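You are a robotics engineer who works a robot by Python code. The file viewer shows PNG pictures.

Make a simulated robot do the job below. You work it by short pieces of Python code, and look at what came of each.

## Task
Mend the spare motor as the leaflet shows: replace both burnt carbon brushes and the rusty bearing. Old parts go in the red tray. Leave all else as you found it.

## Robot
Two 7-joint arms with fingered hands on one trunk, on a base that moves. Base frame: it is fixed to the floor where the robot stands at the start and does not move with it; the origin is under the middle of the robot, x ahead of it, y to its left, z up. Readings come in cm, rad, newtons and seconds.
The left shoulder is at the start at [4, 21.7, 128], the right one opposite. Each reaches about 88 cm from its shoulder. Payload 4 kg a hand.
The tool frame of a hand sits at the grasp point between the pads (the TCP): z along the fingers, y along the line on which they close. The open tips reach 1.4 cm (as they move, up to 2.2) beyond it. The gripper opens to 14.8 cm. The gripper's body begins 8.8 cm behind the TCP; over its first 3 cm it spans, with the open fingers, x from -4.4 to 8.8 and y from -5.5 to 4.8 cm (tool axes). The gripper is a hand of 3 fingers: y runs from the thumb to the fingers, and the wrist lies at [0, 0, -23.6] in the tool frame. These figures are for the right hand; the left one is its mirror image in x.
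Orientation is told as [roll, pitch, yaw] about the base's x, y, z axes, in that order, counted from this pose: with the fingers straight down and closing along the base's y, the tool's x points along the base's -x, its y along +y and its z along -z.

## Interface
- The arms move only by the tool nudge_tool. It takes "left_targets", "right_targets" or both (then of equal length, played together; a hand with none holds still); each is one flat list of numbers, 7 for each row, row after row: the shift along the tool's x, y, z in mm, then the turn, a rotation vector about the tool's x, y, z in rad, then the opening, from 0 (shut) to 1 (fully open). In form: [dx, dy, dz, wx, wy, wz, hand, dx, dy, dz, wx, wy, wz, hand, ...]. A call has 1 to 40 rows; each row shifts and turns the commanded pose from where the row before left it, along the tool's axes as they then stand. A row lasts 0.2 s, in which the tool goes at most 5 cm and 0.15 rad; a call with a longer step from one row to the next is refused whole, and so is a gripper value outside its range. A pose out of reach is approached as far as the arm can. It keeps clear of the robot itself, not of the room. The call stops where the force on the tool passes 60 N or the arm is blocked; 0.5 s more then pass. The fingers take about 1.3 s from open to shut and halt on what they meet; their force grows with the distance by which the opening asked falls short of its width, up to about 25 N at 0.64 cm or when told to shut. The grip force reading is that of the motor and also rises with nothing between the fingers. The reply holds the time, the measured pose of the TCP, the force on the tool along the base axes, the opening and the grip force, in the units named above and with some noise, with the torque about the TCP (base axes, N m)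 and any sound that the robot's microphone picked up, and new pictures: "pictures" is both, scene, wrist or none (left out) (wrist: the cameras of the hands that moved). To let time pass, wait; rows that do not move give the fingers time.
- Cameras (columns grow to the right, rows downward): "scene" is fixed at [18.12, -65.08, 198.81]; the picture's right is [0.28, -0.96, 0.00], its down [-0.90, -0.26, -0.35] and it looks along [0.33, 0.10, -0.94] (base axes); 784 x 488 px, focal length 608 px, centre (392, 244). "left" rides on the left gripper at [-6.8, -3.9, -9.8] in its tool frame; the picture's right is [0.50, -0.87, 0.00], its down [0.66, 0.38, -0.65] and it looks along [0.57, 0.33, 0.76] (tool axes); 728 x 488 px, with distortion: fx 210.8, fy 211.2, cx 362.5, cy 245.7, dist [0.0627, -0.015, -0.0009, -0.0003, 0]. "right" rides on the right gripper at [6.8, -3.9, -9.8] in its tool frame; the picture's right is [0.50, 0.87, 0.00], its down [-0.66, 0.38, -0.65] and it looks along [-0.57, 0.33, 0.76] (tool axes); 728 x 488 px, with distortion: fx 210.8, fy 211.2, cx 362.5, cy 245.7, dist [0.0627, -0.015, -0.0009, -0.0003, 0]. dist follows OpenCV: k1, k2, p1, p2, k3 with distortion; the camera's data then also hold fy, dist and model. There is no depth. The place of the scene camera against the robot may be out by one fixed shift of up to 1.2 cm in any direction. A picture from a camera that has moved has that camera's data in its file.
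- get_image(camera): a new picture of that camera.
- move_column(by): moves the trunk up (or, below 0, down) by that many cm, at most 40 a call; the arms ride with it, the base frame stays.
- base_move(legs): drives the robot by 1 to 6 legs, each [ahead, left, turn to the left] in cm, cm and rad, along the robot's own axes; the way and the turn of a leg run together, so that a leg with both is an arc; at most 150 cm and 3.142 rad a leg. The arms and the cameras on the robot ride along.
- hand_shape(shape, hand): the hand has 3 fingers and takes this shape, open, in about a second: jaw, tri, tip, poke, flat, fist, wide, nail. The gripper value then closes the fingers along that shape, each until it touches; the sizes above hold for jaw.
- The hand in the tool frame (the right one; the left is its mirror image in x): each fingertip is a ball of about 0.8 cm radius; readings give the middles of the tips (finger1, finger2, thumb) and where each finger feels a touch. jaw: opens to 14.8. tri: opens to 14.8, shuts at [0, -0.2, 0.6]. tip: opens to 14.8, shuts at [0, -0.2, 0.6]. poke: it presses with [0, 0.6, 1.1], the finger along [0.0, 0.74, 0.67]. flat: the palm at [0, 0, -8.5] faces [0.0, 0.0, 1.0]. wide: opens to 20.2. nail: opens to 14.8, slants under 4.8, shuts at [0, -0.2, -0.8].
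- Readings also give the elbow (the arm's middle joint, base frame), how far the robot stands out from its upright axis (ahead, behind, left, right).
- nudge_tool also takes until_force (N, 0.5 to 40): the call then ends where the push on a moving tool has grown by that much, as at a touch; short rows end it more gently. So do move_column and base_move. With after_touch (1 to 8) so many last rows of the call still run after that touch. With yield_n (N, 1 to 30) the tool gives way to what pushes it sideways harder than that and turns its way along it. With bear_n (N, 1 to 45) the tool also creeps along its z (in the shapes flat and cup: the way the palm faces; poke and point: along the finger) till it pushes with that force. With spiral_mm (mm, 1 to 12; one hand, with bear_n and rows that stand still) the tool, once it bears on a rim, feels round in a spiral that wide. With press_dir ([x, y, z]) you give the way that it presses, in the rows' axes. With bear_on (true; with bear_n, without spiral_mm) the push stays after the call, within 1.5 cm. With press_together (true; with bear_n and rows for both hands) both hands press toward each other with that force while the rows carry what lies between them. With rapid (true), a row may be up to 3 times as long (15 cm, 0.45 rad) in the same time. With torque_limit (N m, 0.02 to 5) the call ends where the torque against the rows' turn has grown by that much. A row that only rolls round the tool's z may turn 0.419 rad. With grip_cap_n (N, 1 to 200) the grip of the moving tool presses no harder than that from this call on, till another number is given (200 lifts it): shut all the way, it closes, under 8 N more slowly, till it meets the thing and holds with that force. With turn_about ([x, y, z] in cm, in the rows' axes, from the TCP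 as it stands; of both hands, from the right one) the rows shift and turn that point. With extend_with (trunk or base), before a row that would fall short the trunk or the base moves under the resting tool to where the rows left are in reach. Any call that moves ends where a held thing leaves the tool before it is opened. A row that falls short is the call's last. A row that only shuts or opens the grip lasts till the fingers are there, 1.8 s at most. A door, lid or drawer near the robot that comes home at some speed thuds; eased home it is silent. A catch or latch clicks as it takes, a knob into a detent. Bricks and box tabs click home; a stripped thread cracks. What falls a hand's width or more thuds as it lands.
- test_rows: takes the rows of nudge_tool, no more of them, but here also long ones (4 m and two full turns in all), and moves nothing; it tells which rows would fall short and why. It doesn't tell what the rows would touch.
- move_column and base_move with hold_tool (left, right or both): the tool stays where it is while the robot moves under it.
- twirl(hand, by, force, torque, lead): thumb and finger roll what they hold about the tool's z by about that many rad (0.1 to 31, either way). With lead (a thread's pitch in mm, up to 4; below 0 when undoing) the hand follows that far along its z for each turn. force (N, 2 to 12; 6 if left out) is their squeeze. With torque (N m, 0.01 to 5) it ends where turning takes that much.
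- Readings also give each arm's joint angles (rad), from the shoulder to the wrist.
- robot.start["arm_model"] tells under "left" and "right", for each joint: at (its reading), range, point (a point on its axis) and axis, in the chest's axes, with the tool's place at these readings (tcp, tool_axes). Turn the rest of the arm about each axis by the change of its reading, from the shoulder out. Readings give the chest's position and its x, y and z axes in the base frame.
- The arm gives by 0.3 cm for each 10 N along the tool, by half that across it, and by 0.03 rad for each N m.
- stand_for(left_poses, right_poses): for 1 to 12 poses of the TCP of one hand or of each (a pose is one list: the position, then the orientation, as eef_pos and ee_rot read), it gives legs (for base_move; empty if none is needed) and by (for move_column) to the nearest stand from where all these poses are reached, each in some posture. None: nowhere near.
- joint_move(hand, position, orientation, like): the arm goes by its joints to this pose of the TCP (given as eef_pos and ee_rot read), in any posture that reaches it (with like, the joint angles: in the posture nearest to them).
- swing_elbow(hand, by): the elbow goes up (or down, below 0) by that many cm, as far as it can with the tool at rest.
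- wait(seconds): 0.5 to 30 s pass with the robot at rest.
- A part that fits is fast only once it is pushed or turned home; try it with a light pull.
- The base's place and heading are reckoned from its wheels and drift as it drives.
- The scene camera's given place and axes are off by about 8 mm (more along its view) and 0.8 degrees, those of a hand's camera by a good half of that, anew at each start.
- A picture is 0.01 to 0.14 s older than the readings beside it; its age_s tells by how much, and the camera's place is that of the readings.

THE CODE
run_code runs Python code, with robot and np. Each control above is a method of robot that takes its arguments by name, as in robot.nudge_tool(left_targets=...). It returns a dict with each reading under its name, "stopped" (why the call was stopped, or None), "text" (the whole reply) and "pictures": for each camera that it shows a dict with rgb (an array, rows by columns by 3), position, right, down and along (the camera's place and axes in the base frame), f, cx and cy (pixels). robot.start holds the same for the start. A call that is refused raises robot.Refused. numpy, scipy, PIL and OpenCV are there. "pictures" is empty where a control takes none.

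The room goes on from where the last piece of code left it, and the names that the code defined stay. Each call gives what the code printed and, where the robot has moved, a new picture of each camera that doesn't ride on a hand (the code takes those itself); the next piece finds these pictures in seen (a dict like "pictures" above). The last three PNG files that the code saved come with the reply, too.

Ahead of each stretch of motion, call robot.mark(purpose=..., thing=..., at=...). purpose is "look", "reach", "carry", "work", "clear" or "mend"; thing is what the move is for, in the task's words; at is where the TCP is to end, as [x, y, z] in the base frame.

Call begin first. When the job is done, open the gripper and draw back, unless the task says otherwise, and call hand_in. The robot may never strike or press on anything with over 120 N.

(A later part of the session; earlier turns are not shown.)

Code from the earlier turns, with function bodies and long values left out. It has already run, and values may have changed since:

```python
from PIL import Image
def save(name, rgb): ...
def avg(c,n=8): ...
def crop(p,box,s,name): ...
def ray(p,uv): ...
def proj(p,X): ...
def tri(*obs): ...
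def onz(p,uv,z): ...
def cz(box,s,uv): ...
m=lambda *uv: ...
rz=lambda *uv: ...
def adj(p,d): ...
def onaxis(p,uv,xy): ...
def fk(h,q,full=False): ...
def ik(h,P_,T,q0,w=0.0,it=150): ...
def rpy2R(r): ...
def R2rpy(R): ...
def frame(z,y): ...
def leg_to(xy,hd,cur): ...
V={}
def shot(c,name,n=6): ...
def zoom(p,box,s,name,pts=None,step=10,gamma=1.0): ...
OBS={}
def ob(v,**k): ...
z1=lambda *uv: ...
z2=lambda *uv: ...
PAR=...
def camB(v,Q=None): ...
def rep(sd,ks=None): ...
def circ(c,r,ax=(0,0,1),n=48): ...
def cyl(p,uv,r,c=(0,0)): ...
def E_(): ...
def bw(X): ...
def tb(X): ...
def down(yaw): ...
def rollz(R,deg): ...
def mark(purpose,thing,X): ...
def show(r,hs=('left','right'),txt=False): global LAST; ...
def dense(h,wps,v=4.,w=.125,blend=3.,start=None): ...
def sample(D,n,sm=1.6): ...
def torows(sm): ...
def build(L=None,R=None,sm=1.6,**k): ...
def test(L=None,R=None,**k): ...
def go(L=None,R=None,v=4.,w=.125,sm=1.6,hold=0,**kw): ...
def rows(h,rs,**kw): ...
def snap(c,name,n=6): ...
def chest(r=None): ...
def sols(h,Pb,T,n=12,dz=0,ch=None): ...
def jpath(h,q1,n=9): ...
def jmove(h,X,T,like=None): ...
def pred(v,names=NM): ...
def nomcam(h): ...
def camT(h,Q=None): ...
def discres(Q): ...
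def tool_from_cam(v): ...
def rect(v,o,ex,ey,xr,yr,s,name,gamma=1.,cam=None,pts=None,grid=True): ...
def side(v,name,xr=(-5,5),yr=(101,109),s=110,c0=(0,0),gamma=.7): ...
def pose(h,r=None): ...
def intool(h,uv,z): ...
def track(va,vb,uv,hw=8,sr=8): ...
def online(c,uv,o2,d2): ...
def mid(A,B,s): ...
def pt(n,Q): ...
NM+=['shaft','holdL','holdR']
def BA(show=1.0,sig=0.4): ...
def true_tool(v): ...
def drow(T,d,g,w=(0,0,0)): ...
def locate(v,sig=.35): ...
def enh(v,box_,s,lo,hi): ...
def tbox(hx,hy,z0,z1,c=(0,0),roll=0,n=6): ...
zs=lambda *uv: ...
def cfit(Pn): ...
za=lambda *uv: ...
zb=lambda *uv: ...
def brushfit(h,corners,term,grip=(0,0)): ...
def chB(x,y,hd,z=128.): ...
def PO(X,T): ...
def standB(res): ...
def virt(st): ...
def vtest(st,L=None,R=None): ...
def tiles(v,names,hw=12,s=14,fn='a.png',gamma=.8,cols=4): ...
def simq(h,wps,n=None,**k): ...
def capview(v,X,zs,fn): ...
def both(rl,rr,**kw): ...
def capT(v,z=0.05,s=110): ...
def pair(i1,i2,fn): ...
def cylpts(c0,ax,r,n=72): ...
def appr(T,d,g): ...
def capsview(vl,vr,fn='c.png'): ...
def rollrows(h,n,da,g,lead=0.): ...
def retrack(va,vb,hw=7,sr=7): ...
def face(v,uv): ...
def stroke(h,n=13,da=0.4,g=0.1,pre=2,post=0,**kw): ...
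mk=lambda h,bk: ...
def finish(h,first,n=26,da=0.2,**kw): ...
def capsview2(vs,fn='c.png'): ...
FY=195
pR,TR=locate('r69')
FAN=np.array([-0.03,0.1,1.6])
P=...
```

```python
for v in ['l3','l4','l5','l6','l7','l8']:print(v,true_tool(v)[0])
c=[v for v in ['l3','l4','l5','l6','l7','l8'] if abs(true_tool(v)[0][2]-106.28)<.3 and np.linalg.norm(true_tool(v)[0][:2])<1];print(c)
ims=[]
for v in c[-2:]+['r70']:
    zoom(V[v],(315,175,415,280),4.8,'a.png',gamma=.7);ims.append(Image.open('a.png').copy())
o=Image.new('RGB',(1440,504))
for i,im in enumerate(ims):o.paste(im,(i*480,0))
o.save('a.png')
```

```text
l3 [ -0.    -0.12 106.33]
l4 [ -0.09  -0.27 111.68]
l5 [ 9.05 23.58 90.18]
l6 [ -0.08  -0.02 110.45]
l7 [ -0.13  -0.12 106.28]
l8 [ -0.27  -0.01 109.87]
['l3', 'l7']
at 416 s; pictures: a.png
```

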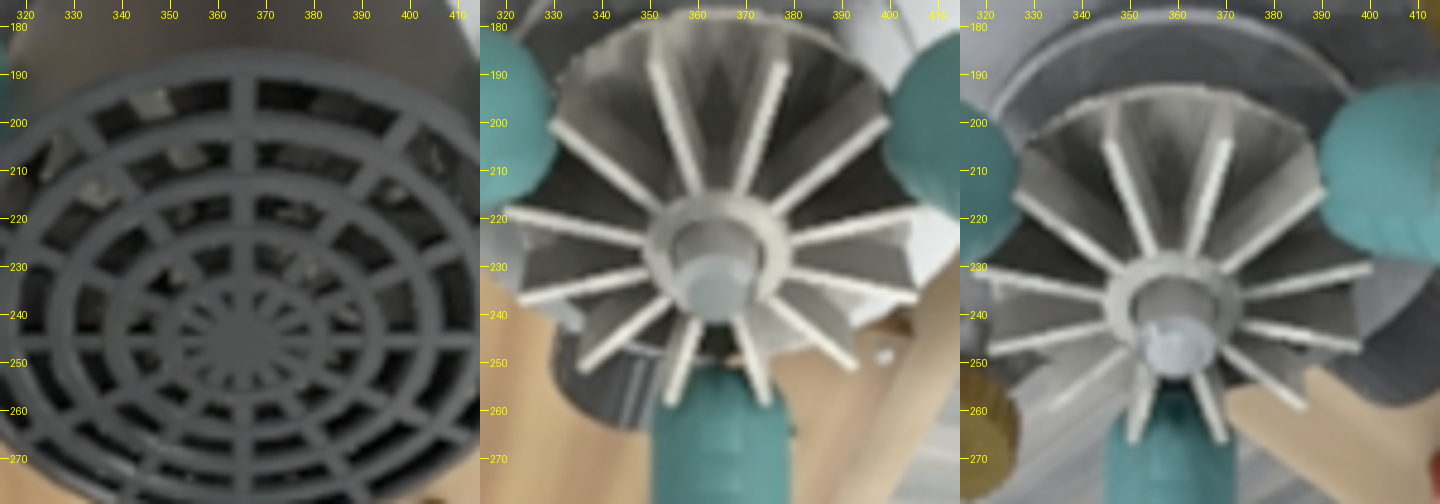

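```python
r=rows('right',[[0,0,1.8,0,0,0,0.2],[0,0,0,0,0,0,0.2]])
mark('clear','fan',[0,0,110.5])
r=rows('right',[[0,0,-1.5,0,0,0,0.2],[0,0,0,0,0,0,0.44]],grip_cap_n=200)
XC=np.array([9.08,23.7,90.2]);mark('reach','cowl',XC)
Rp=[([0,0.2,110.5],down(FY),0.46,2.5),([2,7,111.5],down(190),0.5),([7.5,20,104],down(182),0.58),(XC+[0,0,7],down(180),0.58,3)]
a_,n=build(None,Rp);t=robot.test_rows(**a_)['text'];print(n,t[:40])
if t.startswith('every'): r=go(None,Rp)
print(tb(r['right_elbow']))
b=snap('right','r71')
zoom(b,(0,0,728,488),2,'a.png',pts=pred('r71',NM),step=50)
rect('r71',[0,0,91.42],[1,0,0],[0,1,0],(4.5,13.5),(19,28),100,'b.png',.6);print(true_tool('r71')[0])
```

```text
time_s: 417.2|right_touch: [[2.2, 1.34, 0.57], [-2.2, 1.33, 0.49], [0.0, -2.4, 0.52]]|right joints allow a turn about the tool's z of: [4.712, -1.92] | stopped: None
  right p [ -0.04  -0.   106.28] z [-0.002, -0.004, -1.0] y [0.251, -0.968, 0.003] F [ 0.4  -1.14  2.5 ] M [-0.01 -0.04 -0.02] w 4.66 g 12.0 
     q [1.881, 0.998, -1.895, 2.091, -1.986, 1.726, -1.115] tips [[2.7, 1.51, 0.62], [-2.65, 1.54, 0.55], [-0.02, -3.0, 0.55]]
time_s: 418.6|right joints allow a turn about the tool's z of: [4.712, -1.92] | stopped: None
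  right p [ -0.11   0.14 106.2 ] z [-0.003, -0.004, -1.0] y [0.251, -0.968, 0.003] F [ 0.06 -0.63  0.5 ] M [-0.02 -0.01  0.01] w 6.48 g 0.0 
     q [1.881, 0.997, -1.895, 2.093, -1.986, 1.73, -1.115] tips [[3.51, 2.0, 0.52], [-3.48, 1.99, 0.57], [-0.05, -4.04, 0.64]]
12 every row is in reach
right fingertips a
time_s: 422.2|right joints allow a turn about the tool's z of: [4.189, -2.269] | stopped: None
  right p [ 8.96 23.46 97.26] z [-0.005, -0.0, -1.0] y [0.006, -1.0, -0.0] F [ 0.8  -1.29 -0.2 ] M [ 0.01 -0.04  0.  ] w 8.44 g 0.1 
     q [1.58, 0.304, -1.805, 1.412, -2.0, 1.6, -0.77] tips [[4.28, 2.51, 0.66], [-4.41, 2.56, 0.61], [0.01, -4.95, 0.61]]
[ -1.99  -1.77 127.48]
[ 8.99 23.77 97.11]
at 422 s; pictures: scene, a.png, b.png
```

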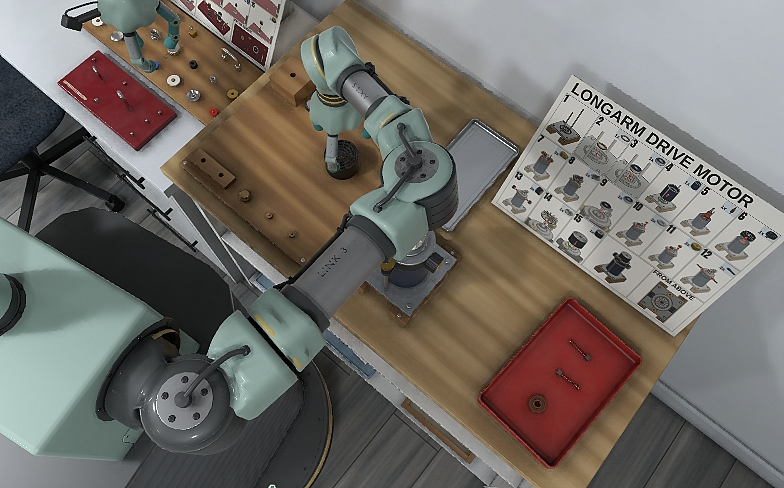

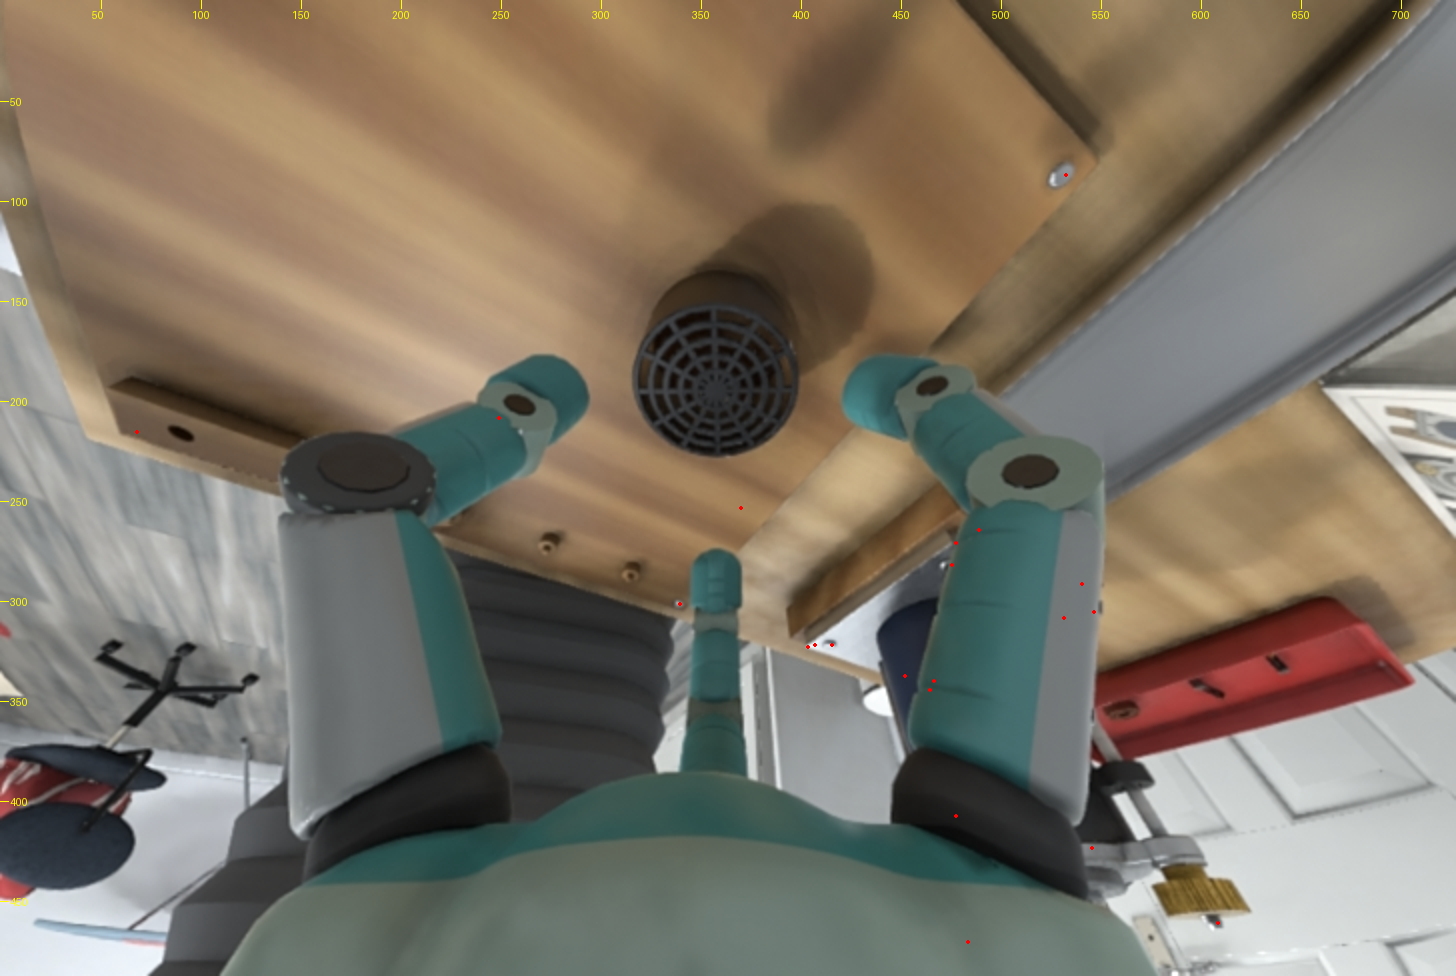

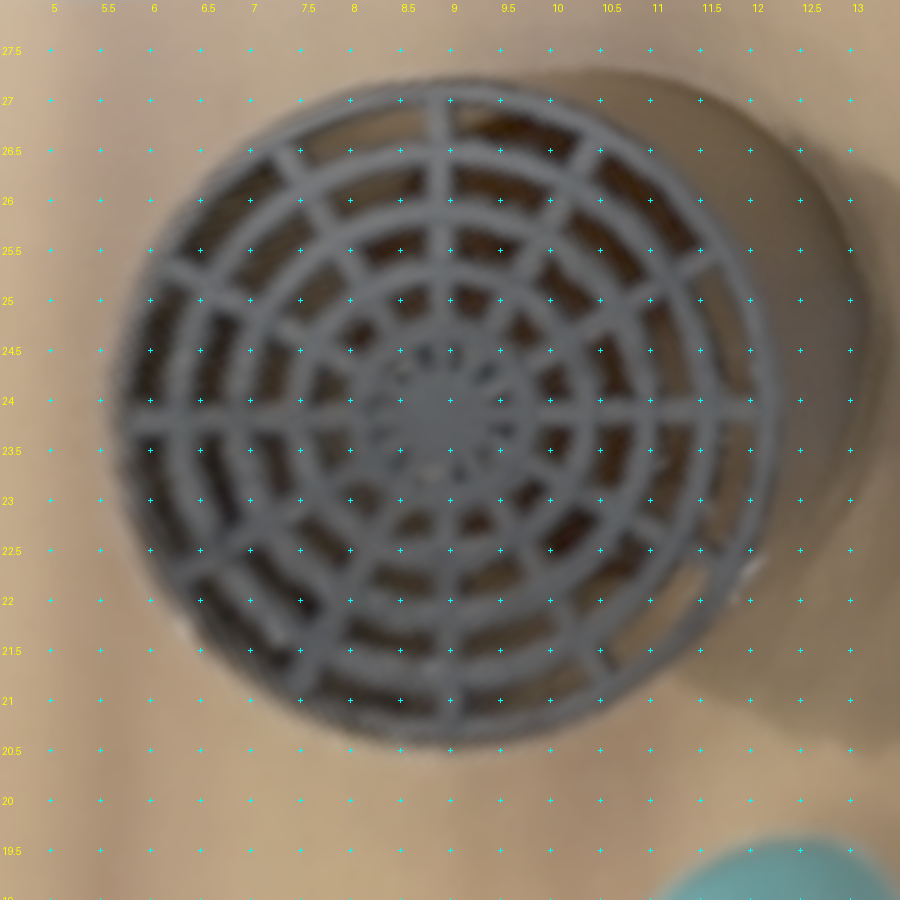

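```python
XC=np.array([8.93,23.85,90.25])
r=go(None,[(XC+[0,0,3],down(181),0.58,2.2),(XC,down(181),0.58,1.5)])
b=snap('right','r72');p,T=true_tool('r72');print(p)
rect('r72',[0,0,p[2]-91.42],[1,0,0],[0,1,0],(-5.5,5.5),(-5.5,5.5),80,'a.png',.6,cam=camT('right'))
```

```text
time_s: 423.8|right joints allow a turn about the tool's z of: [4.189, -2.269] | stopped: None
  right p [ 9.03 23.53 90.16] z [0.005, -0.003, -1.0] y [0.013, -1.0, 0.003] F [-0.63 -1.27 -0.3 ] M [ 0.01  0.01 -0.01] w 8.44 g 0.1 
     q [1.459, 0.276, -1.836, 1.349, -2.059, 1.492, -0.74] tips [[4.28, 2.51, 0.66], [-4.41, 2.56, 0.61], [0.01, -4.95, 0.61]]
[ 8.93 23.72 90.25]
at 424 s; pictures: scene, a.png
```

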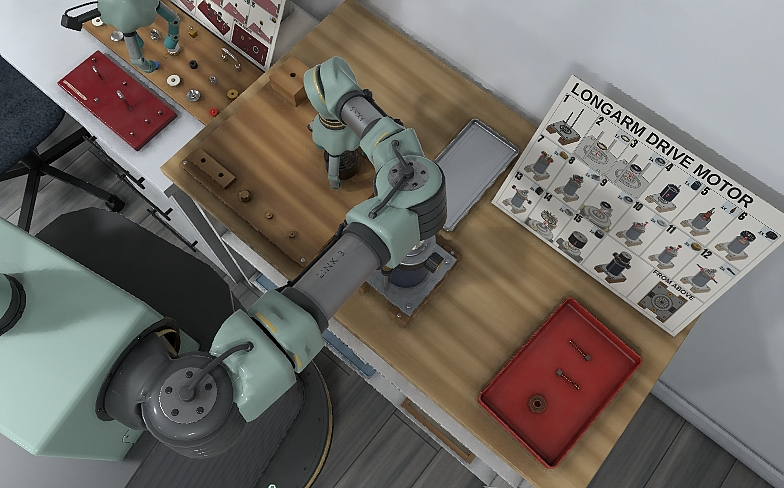

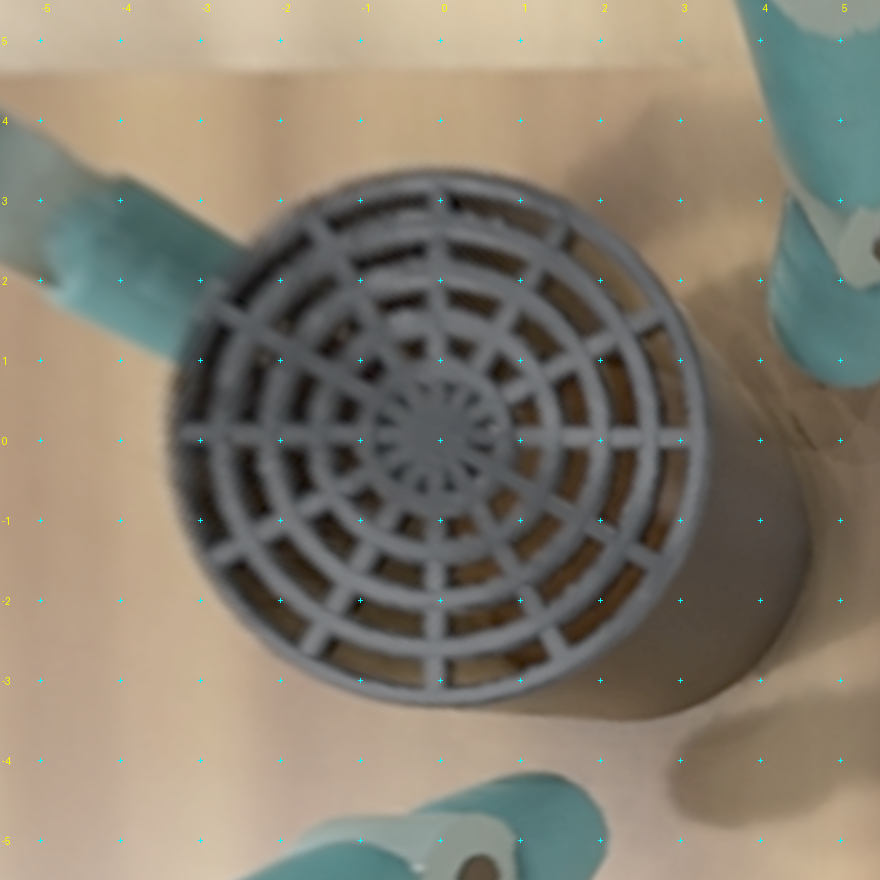

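```python
r=rows('right',[[0,0,0,0,0,0,0.3]],grip_cap_n=14)
b=snap('right','r73')
mark('carry','cowl',[0,0,106.3])
if 6<r['right_gripper_width']<7.3:
    Rp=[([8.9,23.4,93.5],down(181),0.3,2.5),([5.5,14.5,109.5],down(180),0.3),([1.5,5.5,113.2],down(180),0.3),([0,0.3,112],down(180),0.3,2.5),([0,0,110.6],down(180),0.3,1.5)]
    a_,n=build(None,Rp);t=robot.test_rows(**a_)['text'];print(n,t[:40])
    if t.startswith('every'): r=go(None,Rp)
b=snap('right','r74')
zoom(b,(0,0,728,488),2,'a.png',pts=pred('r74',NM),step=50)
pair(*[rect(v,[0,0,-1.17],[1,0,0],[0,1,0],(-4,5),(-4.5,4.5),75,None,.6,cam=camT('right')) for v in('r73','r74')],'b.png')
tiles('r74',['pBL','fBL','fBR','fFL','rodF','rodB','bFR','cBL'],fn='c.png')
```

```text
time_s: 424.9|left_mean force: [0.13, 0.11, -0.1]|right_mean force: [0.15, -0.14, 0.34]|right_touch: [[3.0, 1.75, 0.61], [-2.92, 1.81, 0.64], [-0.02, -3.24, 0.5]]|right joints allow a turn about the tool's z of: [4.189, -2.269] | stopped: None
  right p [ 9.05 23.53 90.13] z [0.005, -0.003, -1.0] y [0.013, -1.0, 0.003] F [-0.77 -0.24  0.7 ] M [-0.01  0.02 -0.02] w 6.25 g 13.6 
     q [1.459, 0.276, -1.836, 1.349, -2.059, 1.492, -0.74] tips [[3.5, 1.88, 0.61], [-3.44, 1.91, 0.56], [-0.01, -3.77, 0.65]]
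14 every row is in reach
right fingertips a
time_s: 429.0|right_touch: [[2.91, 1.65, 0.64], [-2.88, 1.84, 0.62], [-0.02, -3.32, 0.5]]|right joints allow a turn about the tool's z of: [4.538, -2.094] | stopped: None
  right p [  0.24  -0.11 110.7 ] z [-0.004, -0.0, -1.0] y [0.006, -1.0, -0.0] F [ 0.51 -0.65 -0.5 ] M [0.03 0.   0.01] w 6.25 g 13.6 
     q [1.97, 0.995, -1.859, 2.063, -1.936, 1.831, -0.942] tips [[3.42, 1.93, 0.59], [-3.44, 1.91, 0.56], [0.02, -3.77, 0.54]]
r74 {'pBL': (331, 54), 'fBL': (344, 31), 'fBR': (415, 90), 'fFL': (293, 158), 'rodF': (317, 231), 'rodB': (388, 118), 'bFR': (216, 132), 'cBL': (327, 30)}
at 429 s; pictures: scene, a.png, b.png, c.png
```

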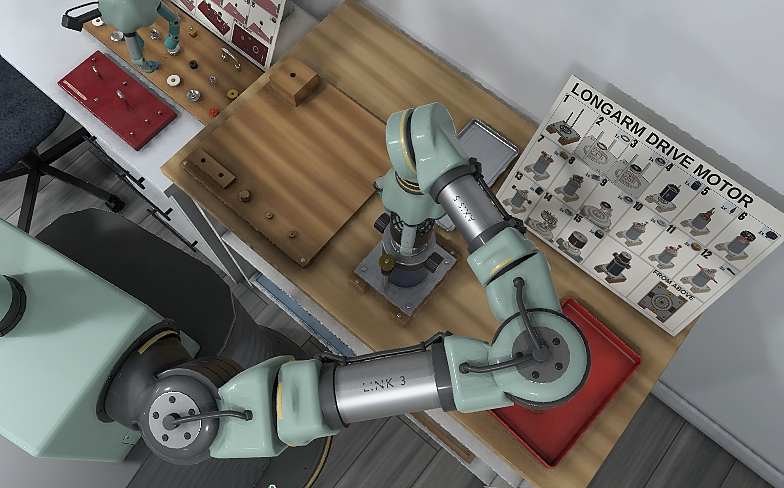

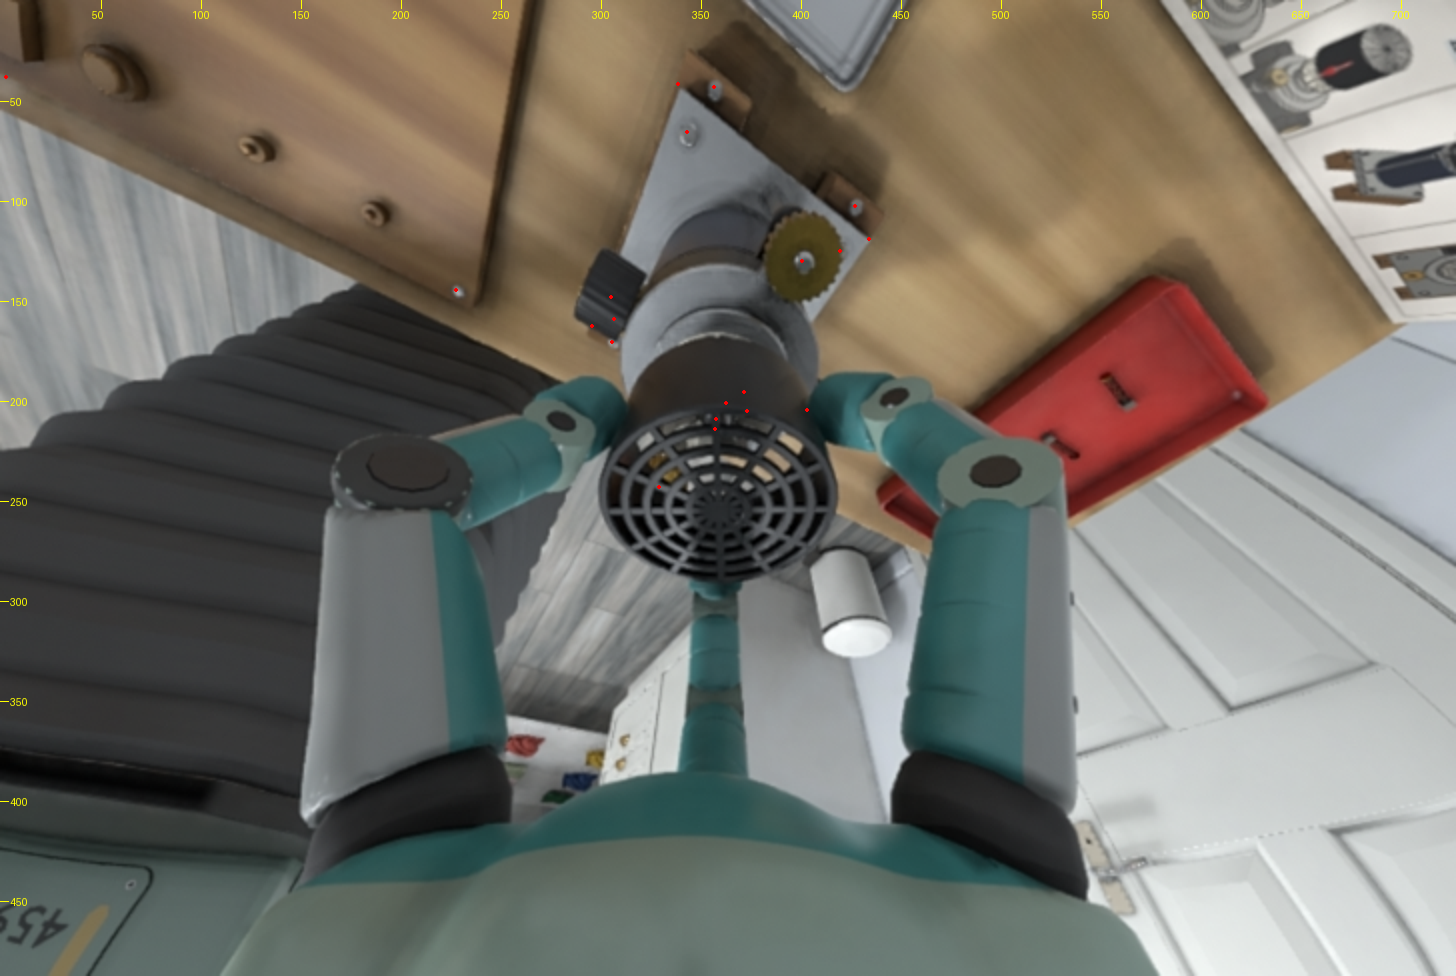

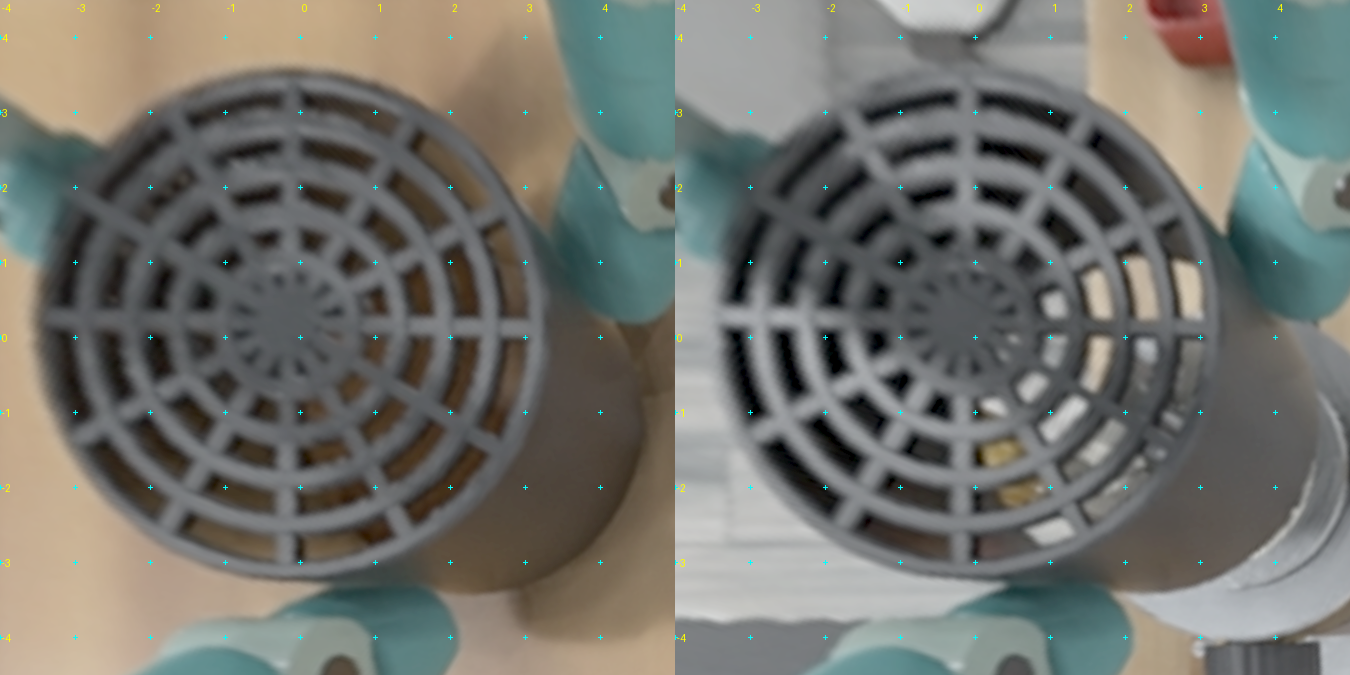

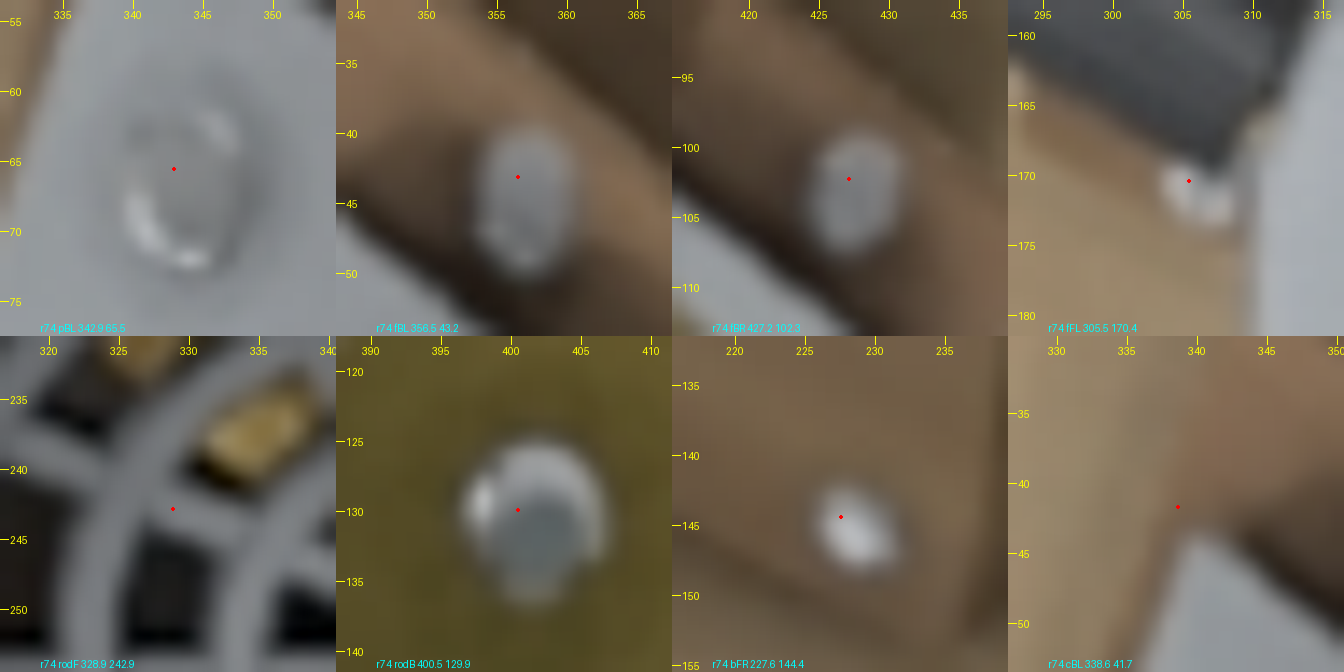

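```python
ob('r74',pBL=(343.7,66.8),fBL=(357.0,44.7),fBR=(427.7,103.3),fFL=(306.1,171.3),rodB=(401.6,131.1),bFR=(228.6,145.4),cBL=(339.5,43.5))
pR,TR=locate('r74');CW=np.array([-0.07,0.16,3.0]);print(pR+TR@CW,TR[:,2])
P=np.r_[proj(camT('right'),cylpts([-0.07,0.16,-1.22],[0,0,1],3.38,90)),proj(camT('right'),cylpts(CW,[0,0,1],3.38,90)),proj(camB('r74'),cylpts([0,0,103.85],[0,0,1],3.0,50))]
zoom(V['r74'],(290,145,430,300),6.4,'a.png',pts=P,gamma=.6)
```

```text
r74 n [0.03 0.07 0.01] [ 0.04 -0.13 -0.06] res [-0.   0.1  0.2 -0.  -0.1  0.   0.1 -0.  -0.1  0.1 -0.   0.  -0.  -0.2] tool [  0.22   0.13 110.71]
[  0.15  -0.03 107.71] [-0.  0. -1.]
at 429 s; pictures: a.png
```

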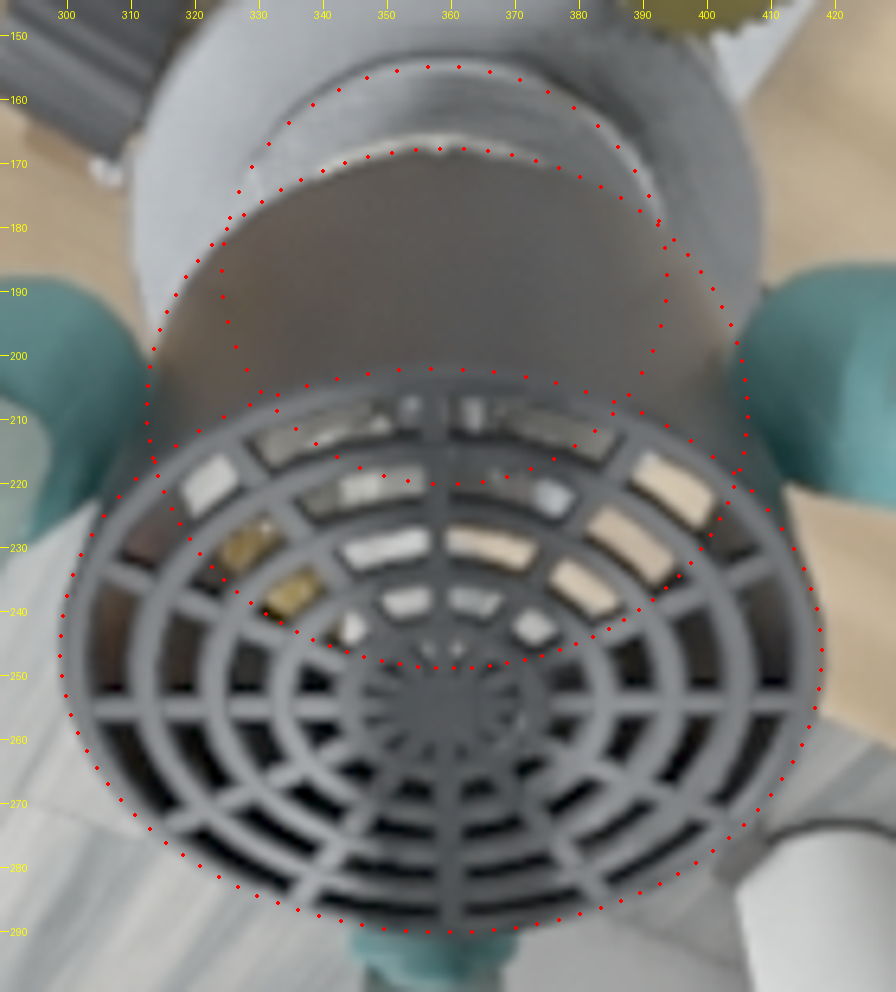

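```python
mark('work','cowl',[0,0,106.3])
r=rows('right',[drow(TR,[-0.14,0.03,-0.5],0.3)]+[drow(TR,[0,0,-0.5],0.3)]*6+[drow(TR,[0,0,-0.3],0.3)]*4,until_force=4)
b=snap('right','r75')
zoom(V['r75'],(270,120,450,300),5,'a.png',gamma=.6);print(true_tool('r75')[0])
tiles('r75',['pBL','fBL','fBR','rodB','bFR','cBL'],fn='c.png')
```

```text
time_s: 432.1|right_touch: [[3.04, 1.81, 0.52], [-2.96, 1.76, 0.54], [-0.13, -3.26, 0.54]]|right joints allow a turn about the tool's z of: [4.538, -2.094]|heard: snap|stopped in row 11 (right hand): the force on the tool changed by as much as was asked; the commanded pose now lies on the row's line, as far along as the tool got | stopped: stopped in row 11 (right hand): the force on the tool changed by as much as was asked; the commanded pose now lies on the row's line, as far along as the tool got
  right p [ -0.    -0.1  106.24] z [-0.002, -0.0, -1.0] y [0.006, -1.0, 0.0] F [ 2.12 -0.58  1.4 ] M [ 0.03 -0.06 -0.01] w 6.04 g 13.5 
     q [1.866, 1.005, -1.874, 2.093, -1.997, 1.738, -0.873] tips [[3.26, 1.97, 0.46], [-3.26, 1.78, 0.59], [-0.03, -3.56, 0.54]]
[  0.    -0.02 106.19]
r75 {'pBL': (328, 53), 'fBL': (344, 27), 'fBR': (425, 95), 'rodB': (402, 137), 'bFR': (199, 142), 'cBL': (322, 25)}
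at 432 s; pictures: scene, a.png, c.png
```

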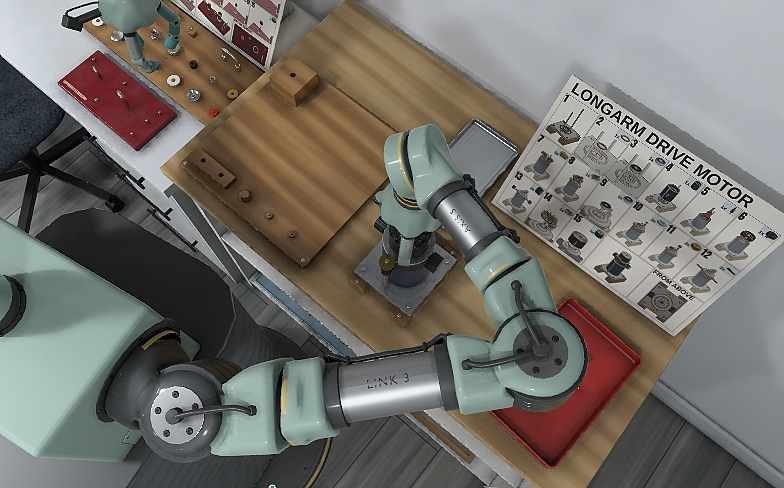

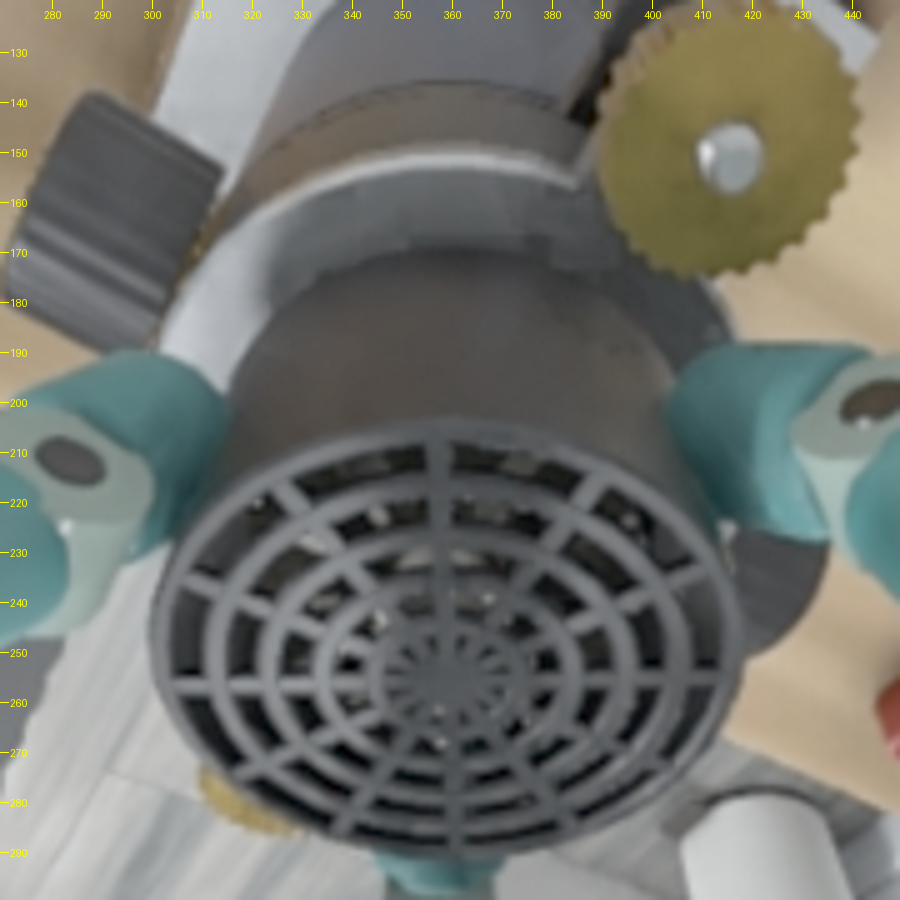

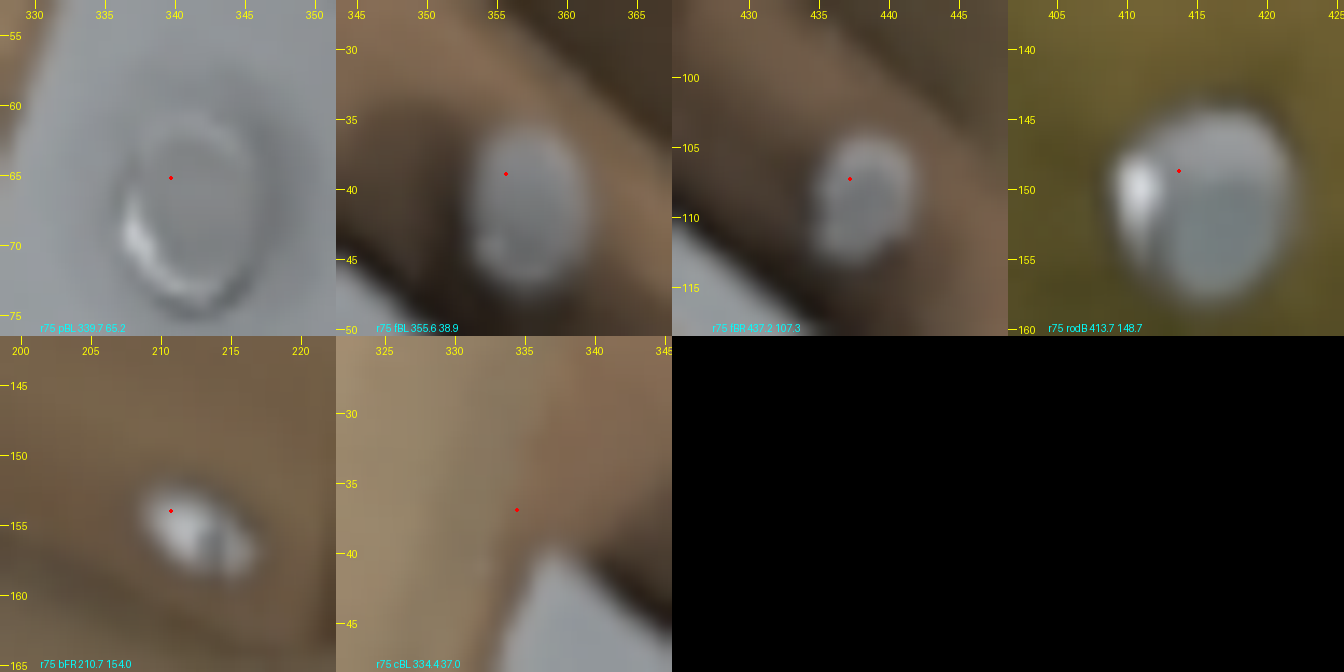

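```python
ob('r75',pBL=(341.3,67.2),fBL=(357.1,41.4),fBR=(438.3,108.8),rodB=(415.5,151.0),bFR=(212.6,155.5),cBL=(336.5,39.3))
pR,TR=locate('r75')
P=np.r_[proj(camB('r75'),cylpts([0,0,107.57],[0,0,1],3.38,90)),proj(camB('r75'),cylpts([0,0,103.35],[0,0,1],3.38,90)),[np.ravel(pred('r75',['cowl']))]]
zoom(V['r75'],(290,145,430,300),6.4,'a.png',pts=P,gamma=.6)
print([(v,uv) for (v,n),uv in OBS.items() if n=='cowl'],PAR['cowl'])
```

```text
r75 n [0.07 0.09 0.  ] [ 0.14 -0.12 -0.05] res [ 0.   0.1  0.1 -0.2 -0.   0.1  0.  -0.   0.  -0.2 -0.3  0.1] tool [  0.04   0.12 106.17]
[('s0', (409.7857142857143, 228.78571428571428)), ('l1', (335.1666666666667, 135.66666666666666)), ('r1', (457.8, 287.0)), ('l2', (371.0, 190.5)), ('l3', (365.2142857142857, 245.78571428571428))] [107.57]
at 432 s; pictures: a.png
```

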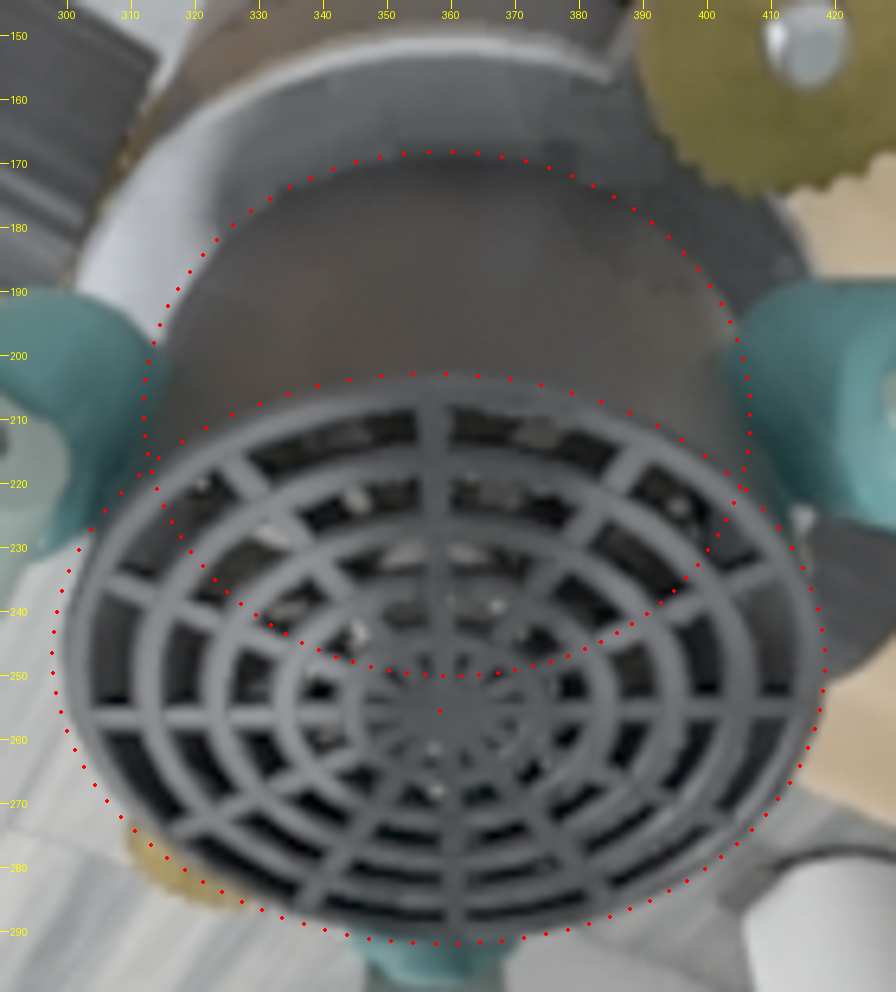

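```python
mark('clear','cowl',[-12,-24,116])
r=rows('right',[[0,0,0,0,0,0,0.56]],grip_cap_n=200)
Rp=[([0,0,111.5],down(180),0.6,2.5),([-2,-5,115],down(180),0.7),([-12,-24,116],down(180),0.8)]
a_,n=build(None,Rp);t=robot.test_rows(**a_)['text'];print(n,t[:40])
if t.startswith('every'): r=go(None,Rp)
s=snap('scene','s76');b=snap('right','r76');a=snap('left','l76')
ims=[]
for v in ['s0','s76']:
    zoom(V[v],(345,190,475,330),5.2,'b.png',gamma=.7);ims.append(Image.open('b.png').copy())
pair(*ims,'b.png')
pair(Image.fromarray(V['s0']['rgb']),Image.fromarray(V['s76']['rgb']),'c.png')
zoom(b,(0,0,728,488),2,'a.png',step=50)
```

```text
time_s: 433.3|left_mean force: [-0.08, 0.0, 0.21]|right_mean force: [0.73, -0.14, 0.76]|right joints allow a turn about the tool's z of: [4.538, -2.094] | stopped: None
  right p [ -0.05  -0.13 106.17] z [-0.004, -0.0, -1.0] y [0.006, -1.0, -0.0] F [-0.47  0.56 -0.8 ] M [-0.01  0.02  0.01] w 8.17 g 0.1 
     q [1.864, 1.005, -1.874, 2.093, -1.997, 1.737, -0.874] tips [[4.19, 2.39, 0.63], [-4.26, 2.42, 0.49], [-0.01, -4.94, 0.51]]
11 every row is in reach
right fingertips a
time_s: 436.1|right joints allow a turn about the tool's z of: [5.061, -0.873] | stopped: None
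  right p [-11.83 -24.16 116.27] z [0.003, -0.003, -1.0] y [-0.001, -1.0, 0.003] F [-0.46 -0.2   1.1 ] M [-0.01 -0.    0.01] w 11.62 g 0.0 
     q [2.248, 1.702, -1.705, 2.117, -2.672, 2.889, -2.234] tips [[5.8, 3.27, 0.59], [-5.74, 3.4, 0.57], [-0.05, -6.73, 0.62]]
at 436 s; pictures: scene, b.png, c.png, a.png
```

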